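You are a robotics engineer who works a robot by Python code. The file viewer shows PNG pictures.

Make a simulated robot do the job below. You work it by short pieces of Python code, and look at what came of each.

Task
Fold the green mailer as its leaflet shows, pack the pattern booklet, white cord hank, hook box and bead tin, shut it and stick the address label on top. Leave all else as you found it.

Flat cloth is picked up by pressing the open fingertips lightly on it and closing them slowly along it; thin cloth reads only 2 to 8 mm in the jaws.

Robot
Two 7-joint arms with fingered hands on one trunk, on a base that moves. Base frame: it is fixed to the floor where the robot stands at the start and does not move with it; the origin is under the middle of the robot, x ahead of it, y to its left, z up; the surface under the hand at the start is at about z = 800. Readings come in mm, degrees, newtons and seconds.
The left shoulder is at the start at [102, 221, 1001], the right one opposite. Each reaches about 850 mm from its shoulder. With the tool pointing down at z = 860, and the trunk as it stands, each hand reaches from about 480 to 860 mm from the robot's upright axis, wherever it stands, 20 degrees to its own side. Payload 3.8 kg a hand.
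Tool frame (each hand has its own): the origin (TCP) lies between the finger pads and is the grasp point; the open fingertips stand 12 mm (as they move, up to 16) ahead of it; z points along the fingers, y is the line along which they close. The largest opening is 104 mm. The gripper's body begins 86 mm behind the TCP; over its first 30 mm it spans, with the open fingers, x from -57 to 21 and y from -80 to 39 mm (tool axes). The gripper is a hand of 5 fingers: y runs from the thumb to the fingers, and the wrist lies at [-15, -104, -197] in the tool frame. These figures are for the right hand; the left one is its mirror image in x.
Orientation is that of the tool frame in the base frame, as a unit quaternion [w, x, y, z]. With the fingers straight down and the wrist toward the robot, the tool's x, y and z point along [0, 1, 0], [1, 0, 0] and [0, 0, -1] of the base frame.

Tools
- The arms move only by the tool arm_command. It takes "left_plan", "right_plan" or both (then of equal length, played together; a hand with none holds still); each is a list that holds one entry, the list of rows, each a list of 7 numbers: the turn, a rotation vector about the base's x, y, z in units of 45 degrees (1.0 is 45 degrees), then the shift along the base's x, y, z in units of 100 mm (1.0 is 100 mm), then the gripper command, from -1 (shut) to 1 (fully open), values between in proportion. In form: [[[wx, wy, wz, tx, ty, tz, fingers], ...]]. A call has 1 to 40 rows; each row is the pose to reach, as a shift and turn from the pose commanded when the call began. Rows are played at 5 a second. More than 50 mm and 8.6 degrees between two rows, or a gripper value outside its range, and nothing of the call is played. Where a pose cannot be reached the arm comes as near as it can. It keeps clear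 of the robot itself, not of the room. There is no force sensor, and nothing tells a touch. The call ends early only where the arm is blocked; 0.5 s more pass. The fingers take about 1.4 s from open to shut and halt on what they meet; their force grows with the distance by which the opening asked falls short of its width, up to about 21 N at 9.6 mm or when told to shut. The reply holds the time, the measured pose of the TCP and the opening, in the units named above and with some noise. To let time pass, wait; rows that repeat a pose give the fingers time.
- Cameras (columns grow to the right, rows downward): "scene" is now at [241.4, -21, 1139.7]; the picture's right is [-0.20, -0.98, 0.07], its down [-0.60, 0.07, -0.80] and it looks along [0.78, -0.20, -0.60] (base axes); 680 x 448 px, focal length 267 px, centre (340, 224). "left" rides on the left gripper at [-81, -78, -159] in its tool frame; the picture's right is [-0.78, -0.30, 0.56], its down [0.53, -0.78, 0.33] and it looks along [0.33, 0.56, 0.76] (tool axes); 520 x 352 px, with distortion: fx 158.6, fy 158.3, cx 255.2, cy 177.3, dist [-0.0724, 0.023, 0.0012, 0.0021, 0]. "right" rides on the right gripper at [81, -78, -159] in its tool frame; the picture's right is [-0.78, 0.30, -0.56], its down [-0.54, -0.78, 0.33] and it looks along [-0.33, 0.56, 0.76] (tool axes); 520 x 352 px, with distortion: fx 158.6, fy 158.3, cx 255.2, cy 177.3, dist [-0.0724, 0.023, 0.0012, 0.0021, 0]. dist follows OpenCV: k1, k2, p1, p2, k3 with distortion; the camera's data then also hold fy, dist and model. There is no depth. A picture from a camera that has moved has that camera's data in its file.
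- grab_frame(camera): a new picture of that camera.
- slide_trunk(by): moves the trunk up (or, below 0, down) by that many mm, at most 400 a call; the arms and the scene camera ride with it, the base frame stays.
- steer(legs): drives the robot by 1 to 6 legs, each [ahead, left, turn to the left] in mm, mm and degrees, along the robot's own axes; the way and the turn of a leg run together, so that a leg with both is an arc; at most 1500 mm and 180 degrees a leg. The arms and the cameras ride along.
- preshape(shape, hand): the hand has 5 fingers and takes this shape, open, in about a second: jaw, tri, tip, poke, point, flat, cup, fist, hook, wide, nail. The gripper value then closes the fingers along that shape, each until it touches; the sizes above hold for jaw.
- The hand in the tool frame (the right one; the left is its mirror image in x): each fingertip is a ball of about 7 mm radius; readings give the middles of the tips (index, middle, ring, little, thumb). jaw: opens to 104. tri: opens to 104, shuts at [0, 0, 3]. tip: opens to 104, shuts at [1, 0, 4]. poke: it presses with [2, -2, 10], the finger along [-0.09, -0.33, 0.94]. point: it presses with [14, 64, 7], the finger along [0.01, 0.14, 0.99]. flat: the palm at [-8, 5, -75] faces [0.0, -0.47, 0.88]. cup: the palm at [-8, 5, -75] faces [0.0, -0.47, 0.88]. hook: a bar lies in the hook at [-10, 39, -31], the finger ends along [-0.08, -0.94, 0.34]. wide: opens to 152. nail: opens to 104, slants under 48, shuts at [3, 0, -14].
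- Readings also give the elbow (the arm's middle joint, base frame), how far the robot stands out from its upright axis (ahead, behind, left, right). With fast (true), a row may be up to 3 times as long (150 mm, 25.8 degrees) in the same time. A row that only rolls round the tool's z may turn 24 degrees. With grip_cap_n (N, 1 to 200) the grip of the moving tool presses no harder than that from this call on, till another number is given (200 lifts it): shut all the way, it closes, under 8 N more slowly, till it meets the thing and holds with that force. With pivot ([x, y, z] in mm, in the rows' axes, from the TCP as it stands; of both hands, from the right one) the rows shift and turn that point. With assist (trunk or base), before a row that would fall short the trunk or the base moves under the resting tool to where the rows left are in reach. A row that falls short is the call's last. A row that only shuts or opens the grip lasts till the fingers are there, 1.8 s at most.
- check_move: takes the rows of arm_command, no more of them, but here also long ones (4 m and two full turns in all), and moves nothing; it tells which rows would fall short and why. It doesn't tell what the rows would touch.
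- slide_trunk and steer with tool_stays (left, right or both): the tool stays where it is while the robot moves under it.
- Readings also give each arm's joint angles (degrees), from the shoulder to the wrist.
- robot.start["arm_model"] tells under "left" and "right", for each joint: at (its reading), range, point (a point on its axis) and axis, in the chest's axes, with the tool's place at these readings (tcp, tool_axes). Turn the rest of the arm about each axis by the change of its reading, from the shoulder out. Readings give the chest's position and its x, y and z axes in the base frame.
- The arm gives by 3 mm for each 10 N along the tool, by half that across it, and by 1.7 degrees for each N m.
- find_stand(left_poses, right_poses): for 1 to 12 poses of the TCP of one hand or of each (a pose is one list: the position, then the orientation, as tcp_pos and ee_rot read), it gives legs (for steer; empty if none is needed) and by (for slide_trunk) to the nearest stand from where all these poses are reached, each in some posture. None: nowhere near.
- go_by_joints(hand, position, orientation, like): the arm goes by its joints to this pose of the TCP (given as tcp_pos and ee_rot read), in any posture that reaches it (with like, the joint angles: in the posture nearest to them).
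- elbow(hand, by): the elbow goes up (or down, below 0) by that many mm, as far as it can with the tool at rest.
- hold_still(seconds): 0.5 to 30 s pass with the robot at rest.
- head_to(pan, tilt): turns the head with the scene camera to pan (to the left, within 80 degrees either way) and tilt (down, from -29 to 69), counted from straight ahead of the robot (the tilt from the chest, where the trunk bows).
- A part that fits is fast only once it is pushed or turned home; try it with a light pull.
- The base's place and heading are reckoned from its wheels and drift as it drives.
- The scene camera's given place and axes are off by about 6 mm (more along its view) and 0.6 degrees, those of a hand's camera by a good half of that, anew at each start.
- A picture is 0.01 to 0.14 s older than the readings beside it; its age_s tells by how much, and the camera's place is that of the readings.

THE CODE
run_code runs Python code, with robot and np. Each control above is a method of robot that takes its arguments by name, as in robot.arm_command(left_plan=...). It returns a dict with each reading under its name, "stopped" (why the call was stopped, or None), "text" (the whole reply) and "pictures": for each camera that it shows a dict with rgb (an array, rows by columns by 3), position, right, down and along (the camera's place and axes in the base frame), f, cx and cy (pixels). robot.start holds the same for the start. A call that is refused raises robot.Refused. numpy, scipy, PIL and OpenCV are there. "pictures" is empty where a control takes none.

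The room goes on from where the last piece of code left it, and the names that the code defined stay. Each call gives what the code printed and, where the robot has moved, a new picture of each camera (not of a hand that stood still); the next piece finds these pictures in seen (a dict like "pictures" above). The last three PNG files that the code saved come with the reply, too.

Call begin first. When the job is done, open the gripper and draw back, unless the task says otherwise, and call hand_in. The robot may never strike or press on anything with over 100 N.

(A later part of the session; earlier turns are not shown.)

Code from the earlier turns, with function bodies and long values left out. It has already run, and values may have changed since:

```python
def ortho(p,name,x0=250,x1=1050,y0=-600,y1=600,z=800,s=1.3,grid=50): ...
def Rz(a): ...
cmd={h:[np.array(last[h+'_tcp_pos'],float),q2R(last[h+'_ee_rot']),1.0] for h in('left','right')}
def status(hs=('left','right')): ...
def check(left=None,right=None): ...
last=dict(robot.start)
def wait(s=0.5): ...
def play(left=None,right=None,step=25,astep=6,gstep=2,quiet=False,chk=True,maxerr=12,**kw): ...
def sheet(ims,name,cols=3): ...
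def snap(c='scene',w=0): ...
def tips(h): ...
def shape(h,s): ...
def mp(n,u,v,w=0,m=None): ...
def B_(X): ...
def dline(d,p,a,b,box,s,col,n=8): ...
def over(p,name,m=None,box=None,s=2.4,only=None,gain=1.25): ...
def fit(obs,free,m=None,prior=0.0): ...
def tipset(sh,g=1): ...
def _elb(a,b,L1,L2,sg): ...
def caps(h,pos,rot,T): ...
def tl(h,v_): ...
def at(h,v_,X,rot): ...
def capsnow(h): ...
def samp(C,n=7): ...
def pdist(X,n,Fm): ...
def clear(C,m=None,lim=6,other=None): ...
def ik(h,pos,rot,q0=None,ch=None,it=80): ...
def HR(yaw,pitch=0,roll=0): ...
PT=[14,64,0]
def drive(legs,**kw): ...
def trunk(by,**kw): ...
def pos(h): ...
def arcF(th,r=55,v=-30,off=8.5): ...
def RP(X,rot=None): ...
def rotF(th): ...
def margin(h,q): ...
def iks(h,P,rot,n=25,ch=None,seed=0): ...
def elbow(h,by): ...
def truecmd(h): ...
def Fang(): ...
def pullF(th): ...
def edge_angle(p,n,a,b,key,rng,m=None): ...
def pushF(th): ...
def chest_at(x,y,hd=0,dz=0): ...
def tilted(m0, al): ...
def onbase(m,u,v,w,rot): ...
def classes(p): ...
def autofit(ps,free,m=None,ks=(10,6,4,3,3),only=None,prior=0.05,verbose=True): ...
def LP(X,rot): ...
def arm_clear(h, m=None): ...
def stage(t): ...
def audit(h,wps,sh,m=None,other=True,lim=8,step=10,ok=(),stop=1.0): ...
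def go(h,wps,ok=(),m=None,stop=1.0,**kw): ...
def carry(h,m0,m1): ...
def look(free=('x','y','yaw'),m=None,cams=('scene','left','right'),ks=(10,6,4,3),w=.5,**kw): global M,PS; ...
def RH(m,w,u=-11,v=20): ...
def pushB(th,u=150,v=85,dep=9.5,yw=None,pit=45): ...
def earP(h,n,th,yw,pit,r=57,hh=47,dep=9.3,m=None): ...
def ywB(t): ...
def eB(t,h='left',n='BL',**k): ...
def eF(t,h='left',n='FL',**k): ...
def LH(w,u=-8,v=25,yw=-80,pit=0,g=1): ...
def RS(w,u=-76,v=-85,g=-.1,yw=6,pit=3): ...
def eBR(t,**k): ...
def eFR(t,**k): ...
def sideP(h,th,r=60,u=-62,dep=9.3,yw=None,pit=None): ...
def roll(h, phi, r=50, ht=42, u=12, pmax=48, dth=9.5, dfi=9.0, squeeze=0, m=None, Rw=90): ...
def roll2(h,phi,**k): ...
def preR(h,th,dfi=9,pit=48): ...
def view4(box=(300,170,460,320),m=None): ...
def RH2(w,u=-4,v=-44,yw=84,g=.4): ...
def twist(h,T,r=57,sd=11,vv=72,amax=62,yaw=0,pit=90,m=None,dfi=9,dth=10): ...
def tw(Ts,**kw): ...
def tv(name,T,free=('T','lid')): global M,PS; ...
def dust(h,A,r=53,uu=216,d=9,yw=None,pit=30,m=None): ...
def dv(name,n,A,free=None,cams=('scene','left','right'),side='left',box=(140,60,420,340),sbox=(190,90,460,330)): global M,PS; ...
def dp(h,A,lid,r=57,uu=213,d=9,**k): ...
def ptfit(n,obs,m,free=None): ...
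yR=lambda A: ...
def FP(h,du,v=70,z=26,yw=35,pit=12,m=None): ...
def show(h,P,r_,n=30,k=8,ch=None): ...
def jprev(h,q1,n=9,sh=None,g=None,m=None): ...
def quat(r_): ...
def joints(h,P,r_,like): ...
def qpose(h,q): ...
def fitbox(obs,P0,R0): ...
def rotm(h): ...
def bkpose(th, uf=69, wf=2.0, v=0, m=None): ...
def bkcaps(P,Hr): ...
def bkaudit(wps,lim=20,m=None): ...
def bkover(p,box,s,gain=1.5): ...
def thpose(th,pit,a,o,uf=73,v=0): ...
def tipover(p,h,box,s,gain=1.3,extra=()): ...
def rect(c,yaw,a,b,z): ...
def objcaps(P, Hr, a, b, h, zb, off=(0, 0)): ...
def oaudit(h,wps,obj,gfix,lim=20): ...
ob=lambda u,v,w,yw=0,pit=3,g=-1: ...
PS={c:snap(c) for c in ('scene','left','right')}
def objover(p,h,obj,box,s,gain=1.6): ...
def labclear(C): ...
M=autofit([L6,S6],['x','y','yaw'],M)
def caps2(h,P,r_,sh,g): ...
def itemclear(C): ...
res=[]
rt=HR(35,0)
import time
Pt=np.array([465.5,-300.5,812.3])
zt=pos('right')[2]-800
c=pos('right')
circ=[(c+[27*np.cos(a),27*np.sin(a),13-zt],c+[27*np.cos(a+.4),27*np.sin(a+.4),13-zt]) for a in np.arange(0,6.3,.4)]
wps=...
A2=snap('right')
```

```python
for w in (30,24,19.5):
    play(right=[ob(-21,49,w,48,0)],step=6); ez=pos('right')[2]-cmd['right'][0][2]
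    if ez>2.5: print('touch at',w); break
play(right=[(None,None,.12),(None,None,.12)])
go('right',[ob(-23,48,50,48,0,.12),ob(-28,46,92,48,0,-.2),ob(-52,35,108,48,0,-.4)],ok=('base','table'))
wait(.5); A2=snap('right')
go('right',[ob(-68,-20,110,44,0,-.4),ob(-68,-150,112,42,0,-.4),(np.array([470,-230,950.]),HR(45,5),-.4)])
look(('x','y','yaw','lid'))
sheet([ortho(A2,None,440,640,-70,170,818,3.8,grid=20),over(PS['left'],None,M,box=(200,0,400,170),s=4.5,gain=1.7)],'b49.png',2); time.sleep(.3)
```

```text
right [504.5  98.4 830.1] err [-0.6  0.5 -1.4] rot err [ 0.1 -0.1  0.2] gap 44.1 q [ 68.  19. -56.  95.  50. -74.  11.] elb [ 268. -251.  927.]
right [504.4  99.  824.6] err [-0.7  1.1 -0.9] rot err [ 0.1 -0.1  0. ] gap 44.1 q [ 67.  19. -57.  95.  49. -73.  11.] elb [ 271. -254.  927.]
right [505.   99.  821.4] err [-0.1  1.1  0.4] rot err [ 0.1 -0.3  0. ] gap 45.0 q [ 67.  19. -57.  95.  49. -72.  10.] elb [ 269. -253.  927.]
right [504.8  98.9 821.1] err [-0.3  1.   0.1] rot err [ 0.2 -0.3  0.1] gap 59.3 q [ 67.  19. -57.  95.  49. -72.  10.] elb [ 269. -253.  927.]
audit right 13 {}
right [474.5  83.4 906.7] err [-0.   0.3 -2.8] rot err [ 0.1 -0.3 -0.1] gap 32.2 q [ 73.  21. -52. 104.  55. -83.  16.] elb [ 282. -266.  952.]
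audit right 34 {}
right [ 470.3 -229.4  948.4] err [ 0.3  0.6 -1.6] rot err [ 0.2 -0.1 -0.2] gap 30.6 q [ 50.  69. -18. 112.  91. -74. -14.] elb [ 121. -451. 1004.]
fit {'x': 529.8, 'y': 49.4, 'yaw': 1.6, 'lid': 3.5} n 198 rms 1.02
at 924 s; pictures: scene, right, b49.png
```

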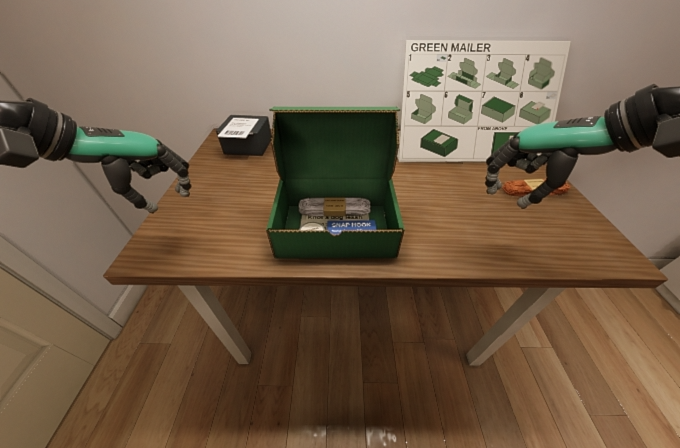

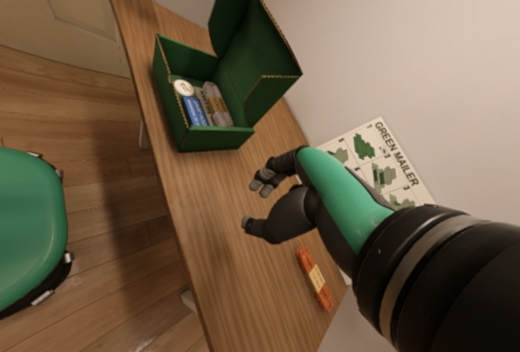

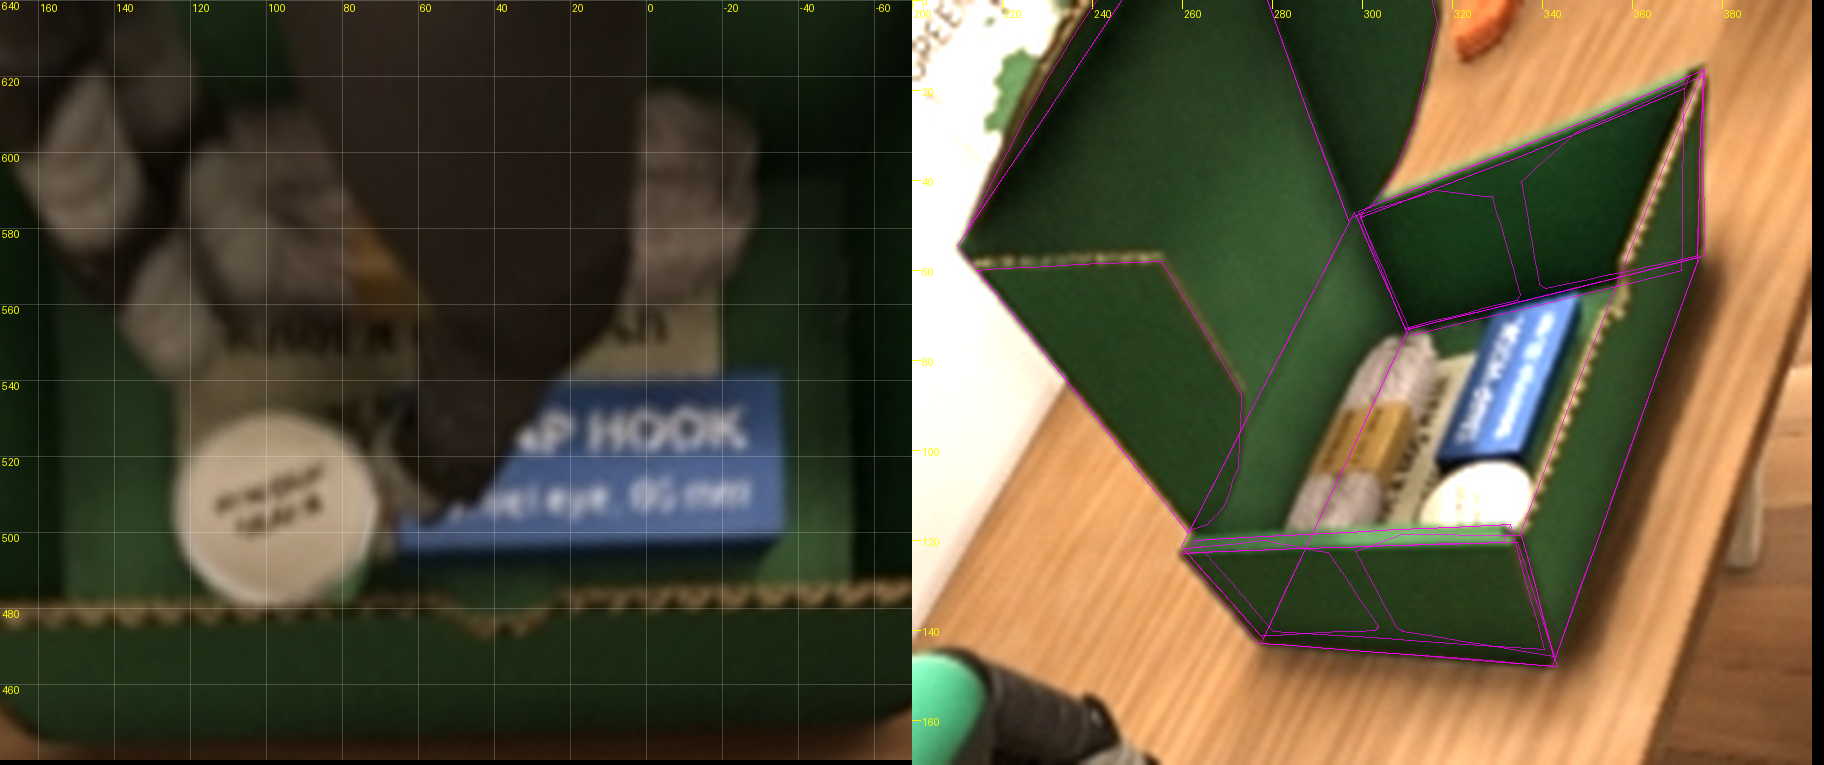

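```python
M.update(x=528.6,y=49.4,yaw=1.5,lid=3)
def lm(phi,T=None,m=None):
    m=dict(m or M); m['lid']=180-m['B']-phi
    if T is not None: m['T']=T
    return m
def lidA(phi,s,pit,g=1,v=15,d=8.7,T=None):
    m=lm(phi,T); o=7+(g+1)*26.3; rot=HR(m['yaw'],pit)
    return (mp('lid',306.3-s,v,-d,m)-rot.apply([0,o,3.8]),rot,g),m
def lidB(phi,T,s=40,r=42,v=15,d=8.7,dt=8.7):
    m=lm(phi,T); Pf=mp('lid',306.3-s,v,-d,m); Pt=mp('T',306.3+r,v,-dt,m); q=Rz(-m['yaw']).apply(Pf-Pt)
    pit=np.degrees(np.arctan2(q[2],q[0])); o=np.hypot(q[0],q[2])/2; rot=HR(m['yaw'],pit)
    return (Pf-rot.apply([0,o,3.8]),rot,float((o-7)/26.3-1)),m
q=None
for nm,(wp,m) in [('A',lidA(*a)) for a in ((93,14,0),(88,15,0),(75,19,0),(62,26,0),(50,33,0),(39,40,0))]+[('B',lidB(*a)) for a in ((39,73.5),(36,90),(33,106),(27,106),(22,104))]:
    q,e,el=ik('right',wp[0],wp[1],q); tip=B_(mp('T',378.5,0,0,m))
    print(nm,round(m['lid']),m['T'],wp[0].round(),round(wp[2],2),q.round(),round(e,1),'tip',tip.round(),clear(caps('right',wp[0],wp[1],tipset('jaw',wp[2])),m,12))
def brace(du=0,v=25,w=62,yw=-88,pit=8):
    X=mp('B',76.3+w,v,-8.6-du); rot=HR(M['yaw']+yw,pit); return (at('left',PT,X,rot),rot,1.)
wb=brace(); print(wb[0],ik('left',wb[0],wb[1]))
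for wp,m in (lidA(39,40,0),lidB(33,106),lidB(22,104)):
    print(clear(caps('left',wb[0],wb[1],tipset('point')),m,20,caps('right',wp[0],wp[1],tipset('jaw',wp[2]))))
```

```text
A -1 73.5 [ 563.   65. 1021.] 1 [  95.    9.  -55.   82.   41. -102.   52.] 0.0 tip [  19.    0. 1055.] {'lid': ('index2', -4.2), 'T': ('index2', -3.8)}
A 4 73.5 [ 551.   65. 1020.] 1 [  94.   10.  -55.   85.   41. -103.   54.] 0.0 tip [   4.    0. 1049.] {'lid': ('index2', -3.4), 'T': ('index2', -3.4)}
A 17 73.5 [ 522.   64. 1014.] 1 [  92.   11.  -55.   93.   42. -107.   57.] 0.0 tip [ -32.    0. 1028.] {'lid': ('index2', -0.7), 'T': ('index2', -0.7)}
A 30 73.5 [497.  64. 999.] 1 [  89.   13.  -55.  100.   41. -109.   61.] 0.0 tip [-63.   0. 999.] {'lid': ('middle2', 0.5), 'T': ('index2', 4.7)}
A 42 73.5 [479.  63. 980.] 1 [  86.   15.  -56.  105.   41. -110.   64.] 0.0 tip [-84.   0. 967.] {'lid': ('middle2', 0.5), 'T': ('index2', 12.0)}
A 53 73.5 [467.  63. 961.] 1 [  84.   16.  -58.  108.   39. -110.   65.] 0.0 tip [-98.   0. 935.] {'lid': ('middle2', 0.4)}
B 53 73.5 [489.  63. 962.] 0.18 [  85.   15.  -57.  103.   40. -108.   63.] 0.0 tip [-98.   0. 935.] {'lid': ('middle2', 0.4), 'T': ('thumb2', 0.0)}
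B 56 90 [487.  63. 950.] 0.07 [  82.   19.  -63.  112.   30. -103.   67.] 0.1 tip [-85.  -0. 911.] {'lid': ('middle2', 0.5), 'T': ('thumb2', -0.0)}
B 59 106 [488.  63. 940.] -0.06 [ 80.  22. -69. 119.  17. -99.  72.] 0.1 tip [-69.  -0. 894.] {'lid': ('middle2', 0.5), 'T': ('thumb2', -0.1)}
B 65 106 [483.  63. 928.] -0.06 [ 79.  24. -74. 122.   8. -98.  76.] 0.0 tip [-69.   0. 878.] {'lid': ('middle2', 0.5), 'T': ('thumb2', -0.1)}
B 70 104 [478.  63. 917.] -0.05 [ 77.  25. -78. 124.   2. -97.  79.] 0.0 tip [-71.   0. 866.] {'F': ('thumb2', 7.7), 'lid': ('middle2', 0.5), 'T': ('thumb2', -0.1)}
[624.9 140.8 854.3] (array([ 83.8,  13.2, -38.3,  36.5,  84.3, -87.1, -74. ]), 0.03387355774818868, array([ 306.1,  310. , 1005.3]))
{'B': ('thumb2', -4.3), 'BL': ('thumb1', 5.7), 'L': ('thumb1', 6.2), 'L1': ('thumb1', 6.9), 'L2': ('thumb1', 6.9), 'lid': ('thumb2', -4.5), 'DL': ('thumb1', 2.9)}
{'B': ('thumb2', -4.3), 'BL': ('thumb1', 5.7), 'L': ('thumb1', 6.2), 'L1': ('thumb1', 6.9), 'L2': ('thumb1', 6.9), 'lid': ('thumb2', -4.4), 'DL': ('thumb1', 3.5)}
{'B': ('thumb2', -4.3), 'BL': ('thumb1', 5.7), 'L': ('thumb1', 6.2), 'L1': ('thumb1', 6.9), 'L2': ('thumb1', 6.9), 'lid': ('thumb2', -4.3), 'DL': ('thumb1', 4.0)}
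at 924 s; pictures: none, as the robot has not moved
```

```python
def brace(du=0,v=22,w=62,yw=-88,pit=5):
    X=mp('B',76.3+w,v,-8.9-du); rot=HR(M['yaw']+yw,pit); return (at('left',[0.5,0,3.3],X,rot),rot,-1.)
wb=brace(); print(wb[0],ik('left',wb[0],wb[1]))
for wp,m in (lidA(39,40,0),lidB(33,106),lidB(22,104)):
    print(clear(caps('left',wb[0],wb[1],tipset('tip',-1)),m,20,caps('right',wp[0],wp[1],tipset('jaw',wp[2]))))
shape('right','jaw'); shape('left','tip')
w0=lidA(88,14,0,d=22)[0]
wps=[(np.array([500,-200,1090.]),HR(20,3),1),(np.array([555,-60,1100.]),HR(8,0),1),(w0[0]+[0,0,75],w0[1],1),w0]
audit('right',wps,'jaw',lim=20,stop=-99); _=check(right=wps+[lidA(*a)[0] for a in ((75,17,0),(62,24,0),(50,33,0),(39,40,0))]+[lidB(33,106)[0],lidB(22,104)[0]])
```

```text
[615.6  74.  866.5] (array([ 84.3,   8.3, -41.7,  41.4,  81.2, -84.5, -64.9]), 0.031699868785844604, array([ 309.6,  284.1, 1005.7]))
{'B': ('thumb2', -2.4), 'lid': ('thumb2', -2.0)}
{'B': ('thumb2', -2.4), 'lid': ('thumb2', -2.0)}
{'B': ('thumb2', -2.4), 'lid': ('thumb2', -2.0)}
right jaw 100.5 [[5.3, 54.7, 4.2], [-10.9, 55.8, 4.8], [-26.8, 50.2, 2.6], [-43.9, 49.3, -15.3], [-0.2, -57.9, 2.1]]
left tip 93.7 [[-1.3, 58.0, 3.1], [8.6, -3.7, -45.3], [25.1, -7.1, -54.9], [36.5, -7.6, -60.6], [-1.4, -59.2, 2.1]]
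audit right 52 {'lid': (('index2', 6.9), 51), 'T': (('index2', 6.9), 51)}
every row is in reach
right fingertips at the last pose, as now bent (base frame): [[528.0, 70.0, 943.0], [530.0, 53.0, 944.0], [529.0, 37.0, 948.0], [515.0, 22.0, 960.0], [427.0, 62.0, 883.0]]
at 927 s; pictures: scene, right, left
```

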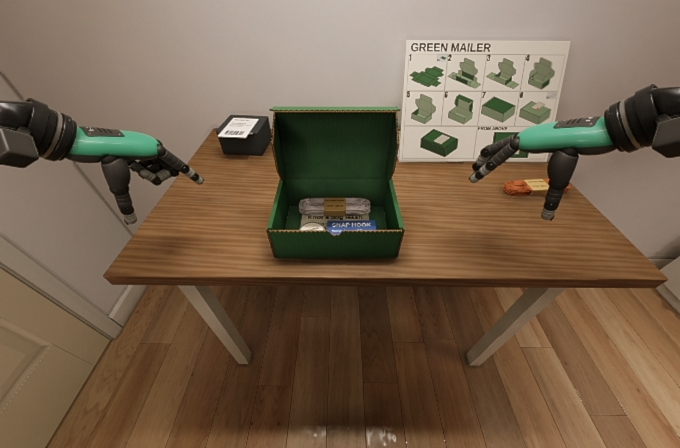

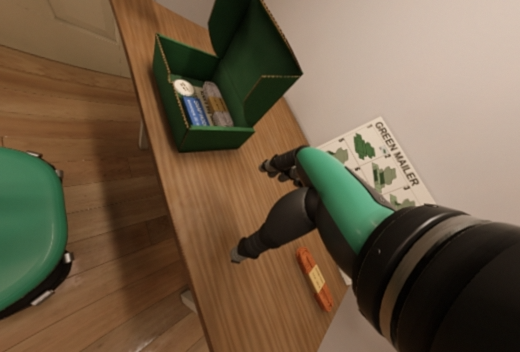

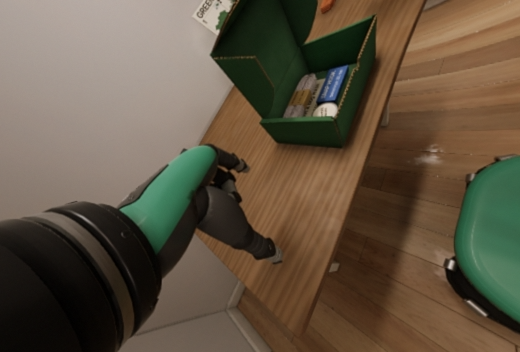

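```python
play(left=[(None,None,-1),(None,None,-1)],grip_cap_n=200)
go('right',wps,grip_cap_n=200)
print(last['right_fingertips'])
def cv_(name,m,free=('x','y','yaw','lid'),lbox=(150,0,400,190),rbox=(90,60,380,330),sbox=(240,70,440,280)):
    global PS
    wait(.5); PS={c:snap(c) for c in ('scene','left','right')}
    m=autofit(list(PS.values()),list(free),m,ks=(12,8,5,3,3))
    sheet([over(PS['left'],None,m,box=lbox,s=3.,gain=1.7),over(PS['right'],None,m,box=rbox,s=2.5,gain=1.7),over(PS['scene'],None,m,box=sbox,s=3.2,gain=1.7)],name,3); time.sleep(.3); return m
play(right=[lidA(88,14,0,d=12)[0],lidA(80,16,0,d=11)[0],lidA(72,20,0,d=10)[0]],step=8)
m=cv_('b50.png',lm(72))
```

```text
left [473.  327.  930.4] err [ 3.  -3.   0.4] rot err [-0.2 -0.  -0.2] gap 0.0 q [ 39.  62.  -6. 112.  83. -78. -13.] elb [113. 514. 964.]
audit right 52 {'lid': (('index2', 6.9), 51), 'T': (('index2', 6.9), 51)}
right [ 564.9   65.5 1020.4] err [ 0.3  0.2 -1.5] rot err [-0.2 -0.2 -0.2] gap 98.3 q [104.  14. -68.  82.  54. -94.  59.] elb [ 319. -224. 1095.]
[[6.1, 56.7, 3.6], [-11.8, 59.3, 3.9], [-27.0, 60.5, 0.2], [-41.5, 54.6, -18.0], [0.0, -60.7, 1.3]]
right [ 516.9   64.2 1012.1] err [0.3 0.1 0.1] rot err [-0.   0.2 -0. ] gap 104.1 q [ 102.   17.  -68.   94.   54. -100.   66.] elb [ 318. -244. 1085.]
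fit {'x': 531.3, 'y': 49.4, 'yaw': 2.3, 'lid': 20.3} n 188 rms 1.15
at 942 s; pictures: scene, right, left
```

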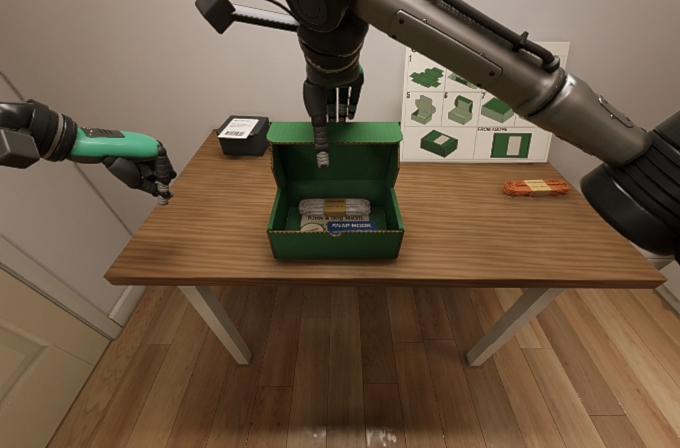

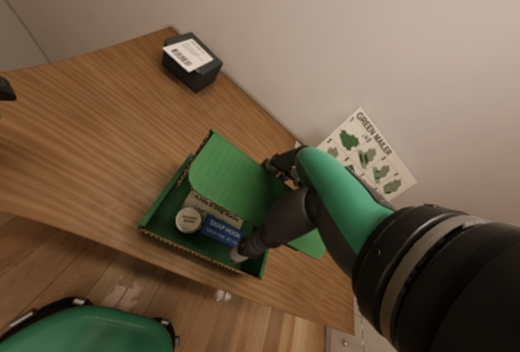

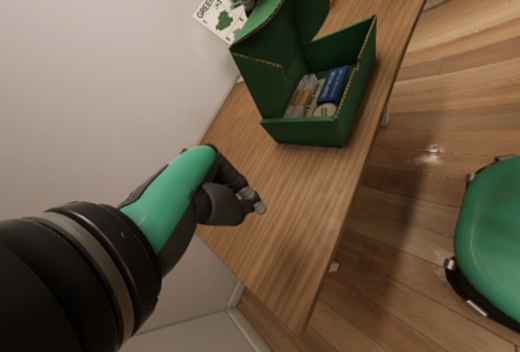

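```python
play(right=[lidA(62,26,0,d=9.5)[0],lidA(50,33,0,d=9)[0]],step=8)
m=cv_('b51.png',lm(50),lbox=(200,0,400,170)); time.sleep(1)
```

```text
right [477.6  65.5 978.9] err [-1.2  2.4 -1.7] rot err [-0.2 -0.2 -0.2] gap 103.0 q [  98.   21.  -70.  105.   53. -101.   72.] elb [ 313. -258. 1070.]
fit {'x': 529.6, 'y': 48.8, 'yaw': 1.1, 'lid': 41.1} n 158 rms 1.06
at 944 s; pictures: scene, right
```

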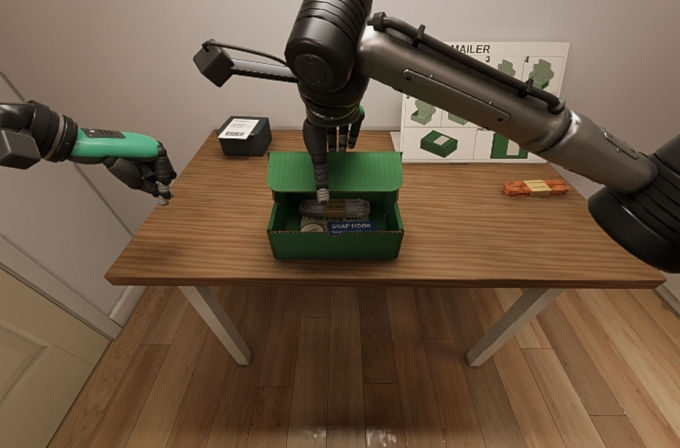

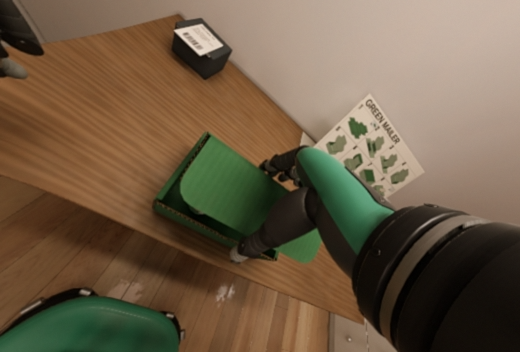

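View /workdir/runs/start0/b51.png

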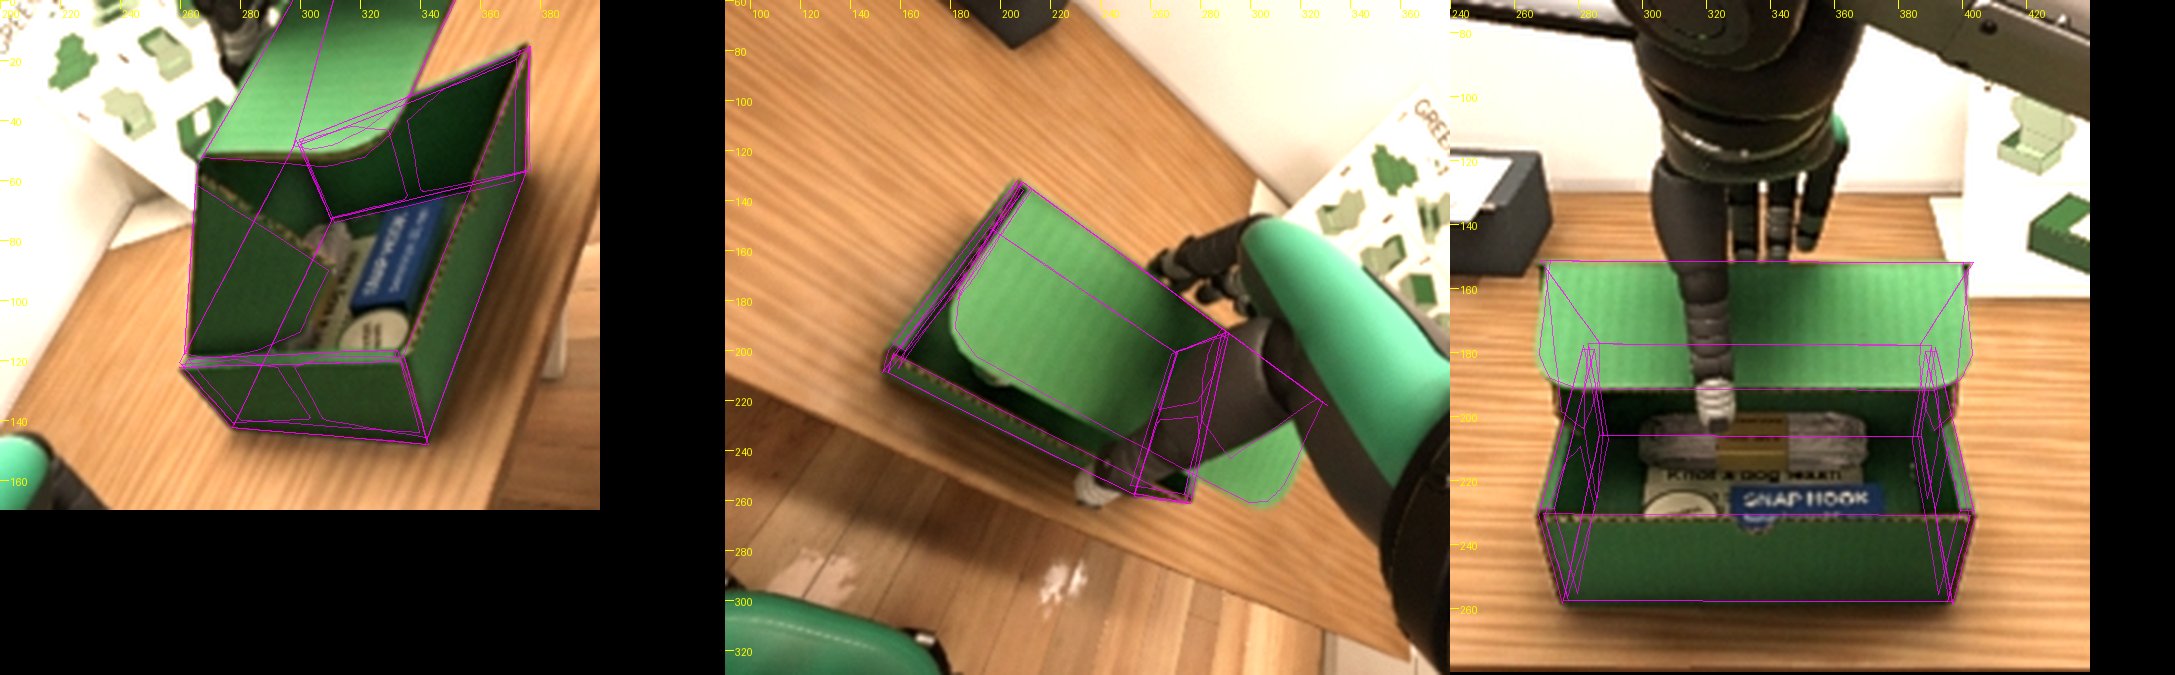

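```python
M.update(x=528.6,y=49,yaw=1.4)
play(right=[lidA(39,40,0,d=8.7)[0]],step=8)
M=lm(39)
m=cv_('b52.png',M,lbox=(200,0,400,170))
wb=brace(du=10)
wps=[(np.array([560,300,940.]),HR(-70,5),-1),(wb[0]+[10,130,50],wb[1],-1),(wb[0]+[6,40,25],wb[1],-1),wb]
go('left',wps)
m=cv_('b53.png',M,lbox=(200,40,500,300)); time.sleep(1)
```

```text
right [465.5  61.4 962.2] err [-1.5 -1.1  1.1] rot err [-0.2 -0.2  0.1] gap 102.8 q [  96.   22.  -70.  109.   52. -101.   75.] elb [ 309. -264. 1059.]
fit {'x': 523.6, 'y': 49.8, 'yaw': 1.5, 'lid': 51.2} n 151 rms 0.85
audit left 38 {'B': (('thumb2', 7.5), 37), 'lid': (('thumb2', 7.5), 37)}
left [627.1  71.7 867.4] err [ 1.4 -2.   1.2] rot err [-0.   0.  -0.1] gap 0.0 q [ 87.   3. -36.  31.  76. -85. -70.] elb [ 313.  259. 1024.]
fit {'x': 524.0, 'y': 49.9, 'yaw': 2.3, 'lid': 50.7} n 179 rms 0.79
at 950 s; pictures: scene, right, left
```

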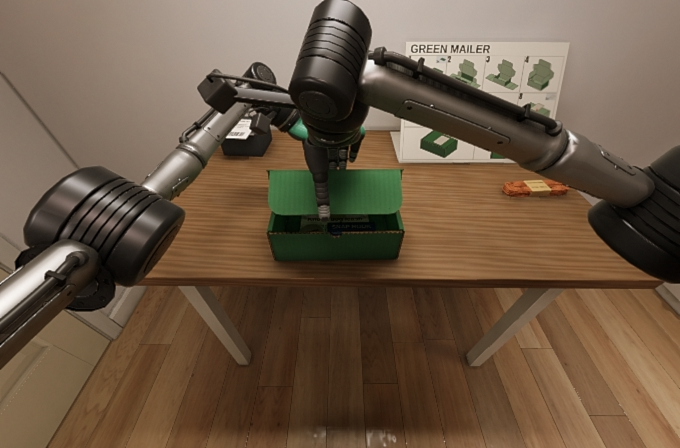

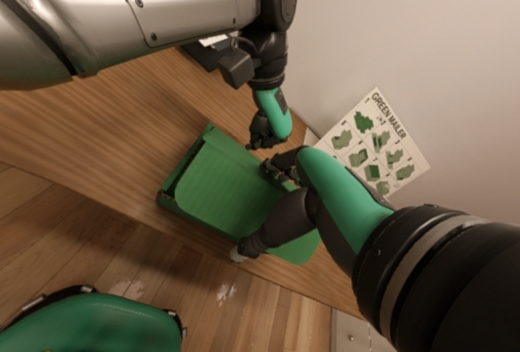

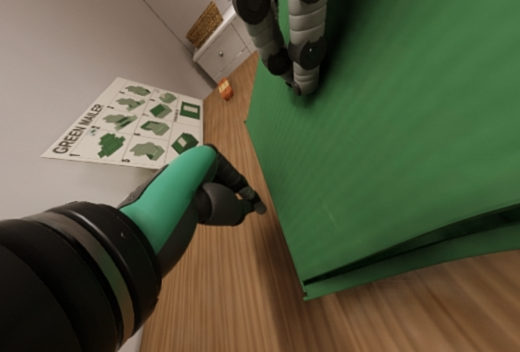

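View /workdir/runs/start0/b52.png

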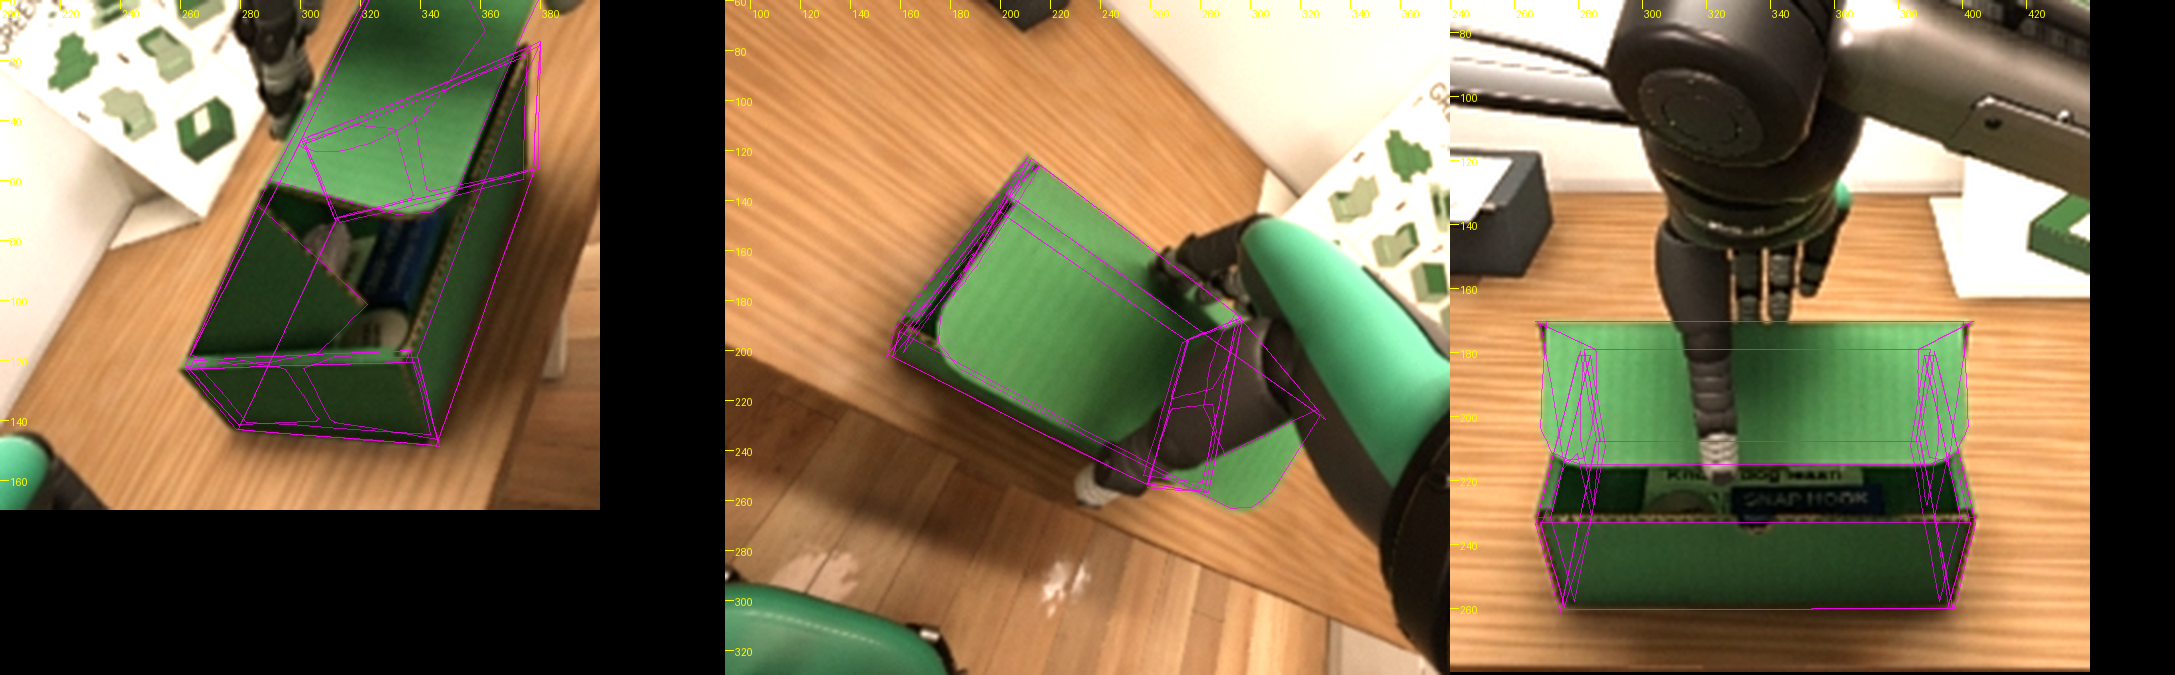

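View /workdir/runs/start0/b53.png

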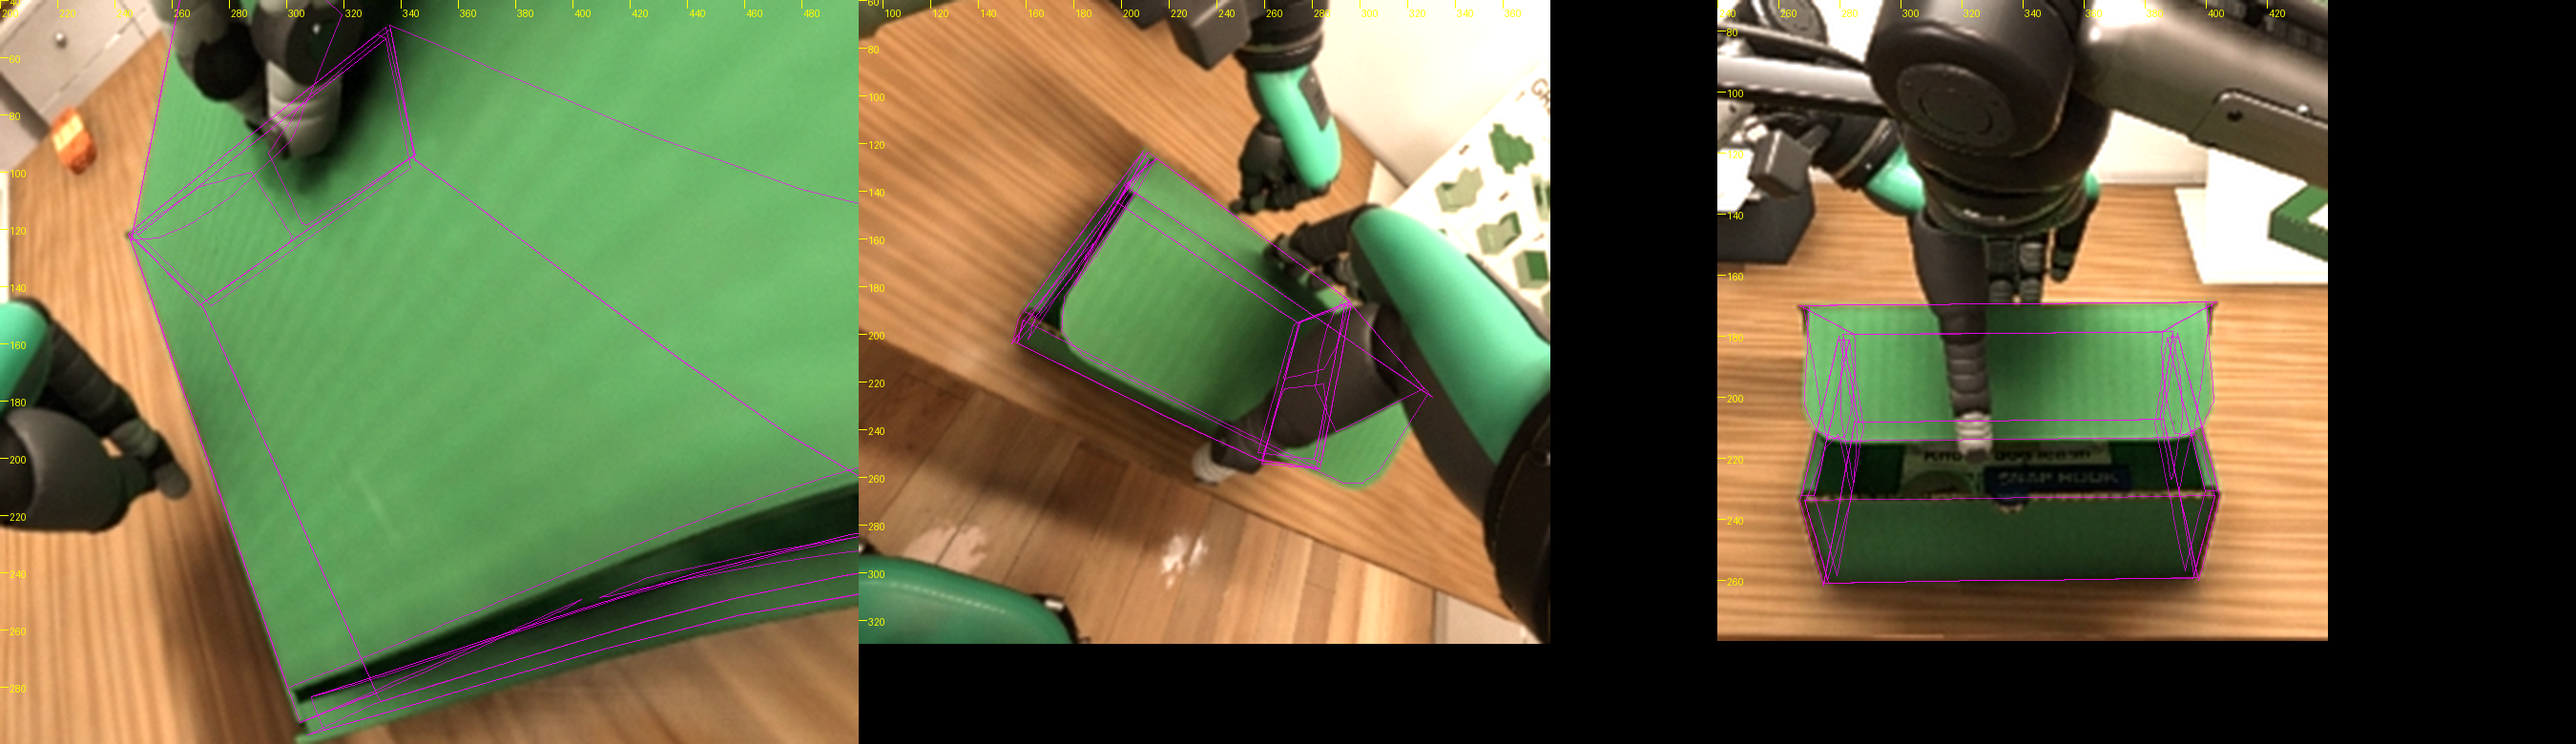

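```python
m=dict(M,x=528.6,y=49.3,yaw=1.5,B=91,lid=48.5)
m=autofit(list(PS.values()),['x','y','yaw','B','lid','T'],m,ks=(6,4,3,3))
print('hinge',mp('B',155.8,0,0,m),'crease',mp('lid',306.3,0,0,m),'Ftop',mp('F',-155.8,0,0,m),'tip',mp('T',378.5,0,0,m))
print(clear(capsnow('right'),m,10),clear(capsnow('left'),m,20))
sheet([over(PS['left'],None,m,box=(220,90,400,310),s=3.6,gain=1.5),over(PS['scene'],None,m,box=(255,150,415,270),s=6,gain=1.7)],'b54.png',2)
```

```text
fit {'x': 524.9, 'y': 50.1, 'yaw': 2.4, 'B': 88.8, 'lid': 50.1, 'T': 69.0} n 174 rms 0.55
hinge [602.8  53.4 881. ] crease [489.5  48.6 979.9] Ftop [445.9  46.8 881. ] tip [425.7  45.9 946.1]
{'lid': ('middle2', -1.4)} {'B': ('index2', 11.1), 'lid': ('index2', 11.1)}
at 950 s; pictures: b54.png
```

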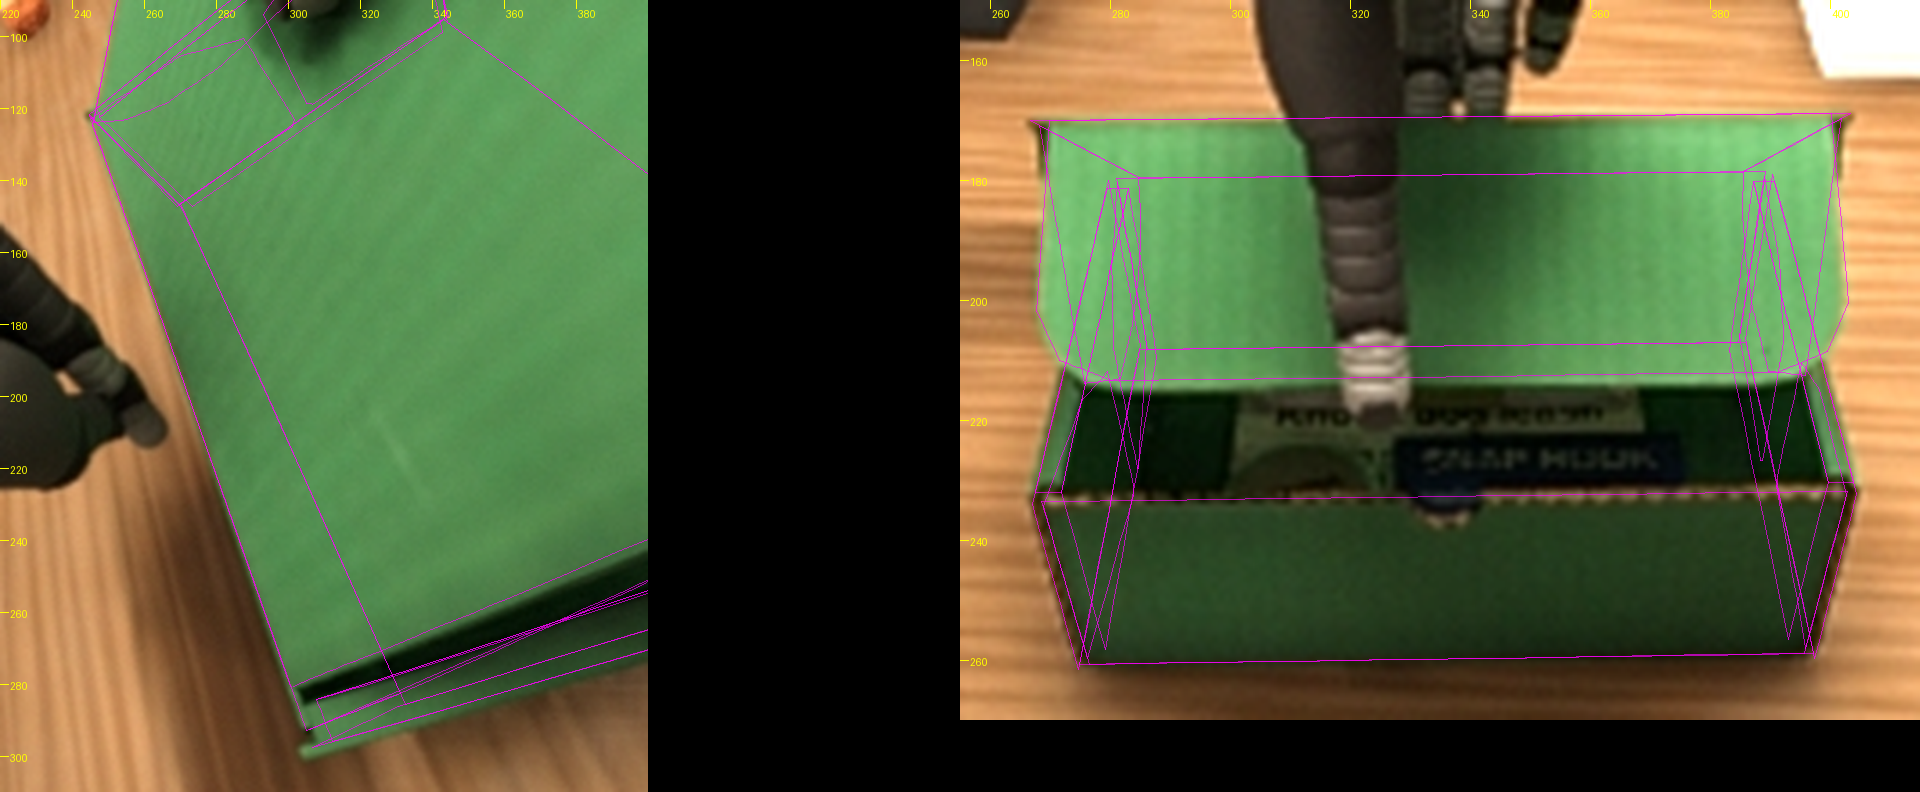

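View /workdir/runs/start0/b54.png

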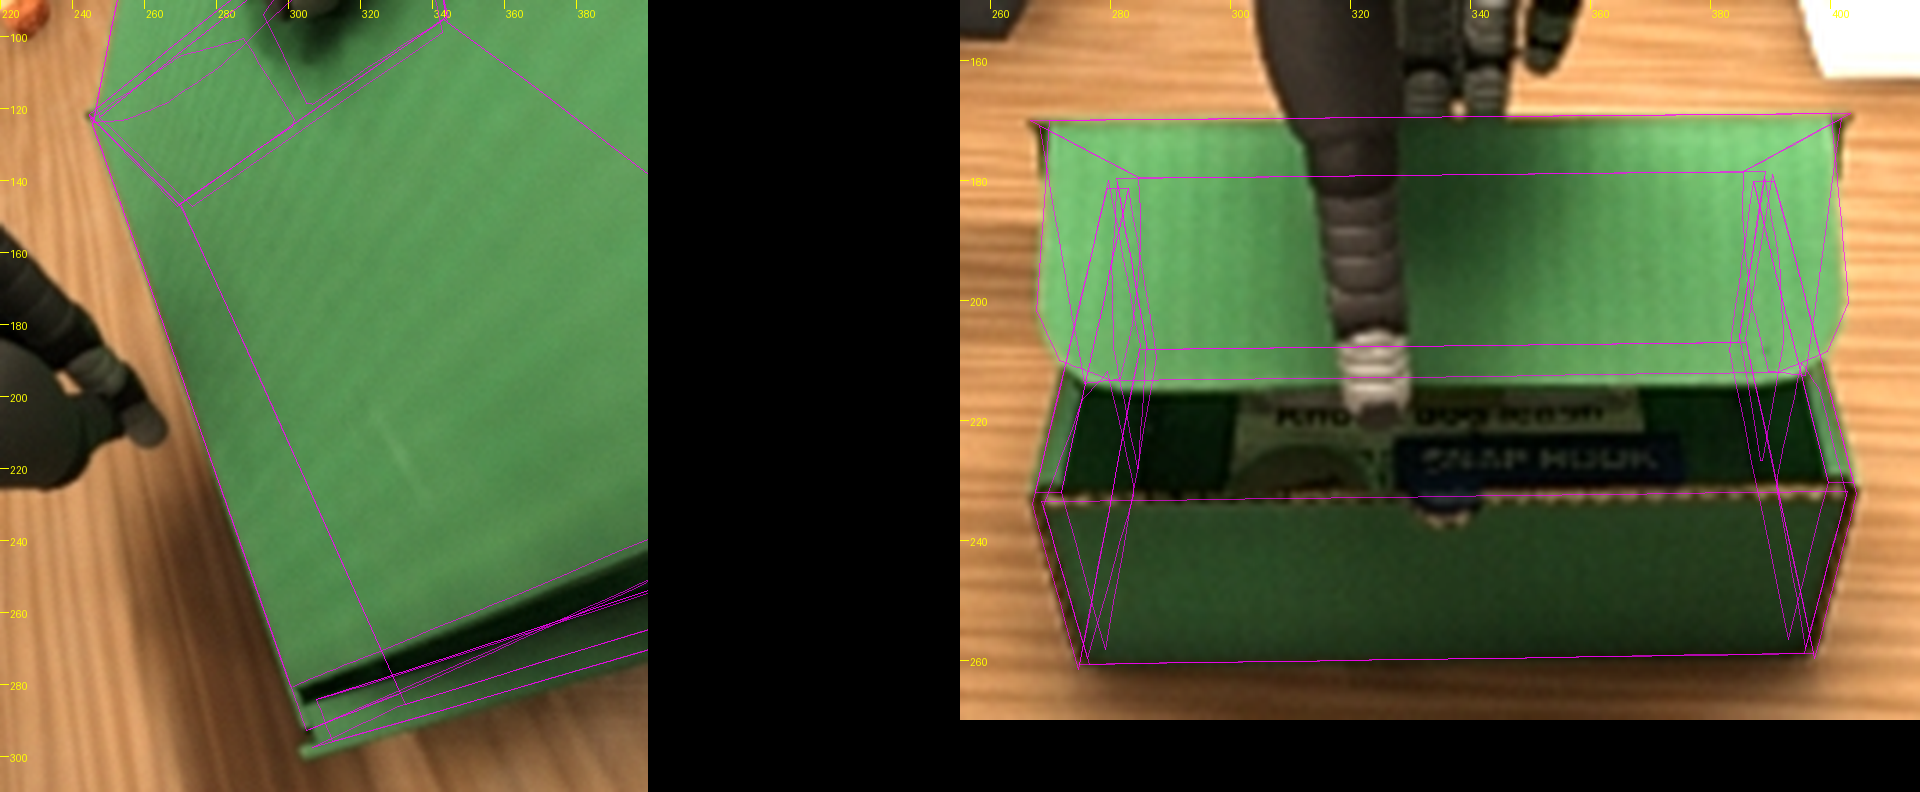

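```python
M=dict(m,x=525.3,yaw=2.1,T=71)
wb=brace(du=1.0,v=18,w=58)
play(left=[(wb[0]+[-1.4,2,-1],wb[1],-1)],step=5); print(clear(capsnow('left'),M,20))
play(right=[lidA(39,40,0)[0],(lidB(39,66)[0])],step=6,gstep=.15)
play(right=[lidB(*a)[0] for a in ((38,76),(37,84),(36,92))],step=5,astep=3); print(last['right_fingertips'])
m=cv_('b55.png',lm(36,90),free=('x','y','yaw','lid','T'),lbox=(220,90,400,310),sbox=(255,150,415,270))
sheet([over(PS['right'],None,m,box=(130,110,330,290),s=4.5,gain=1.6),over(PS['scene'],None,m,box=(255,150,415,270),s=6,gain=1.7)],'b56.png',2)
```

```text
left [611.7  72.7 863. ] err [ 0.6 -0.9  1.4] rot err [ 0.1  0.1 -0.3] gap 0.0 q [ 82.   8. -39.  44.  78. -85. -64.] elb [309. 284. 996.]
{'B': ('index2', -4.1), 'lid': ('index2', -4.1)}
right [483.2  63.2 964.1] err [-0.5 -0.4 -0.5] rot err [-0.1 -0.2  0.1] gap 89.8 q [  97.   20.  -69.  101.   56. -101.   69.] elb [ 312. -256. 1058.]
right [482.3  63.4 949.6] err [-1.3 -0.2 -0.4] rot err [-0.1  0.2  0.1] gap 73.4 q [ 95.  24. -75. 114.  40. -96.  78.] elb [ 306. -273. 1050.]
[[4.6, 42.3, 3.8], [-10.8, 43.4, 3.9], [-26.3, 39.6, 0.0], [-42.9, 41.1, -11.7], [0.5, -41.5, 4.2]]
fit {'x': 522.7, 'y': 50.7, 'yaw': 3.2, 'lid': 50.6, 'T': 90.5} n 143 rms 0.68
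at 956 s; pictures: scene, right, left, b56.png
```

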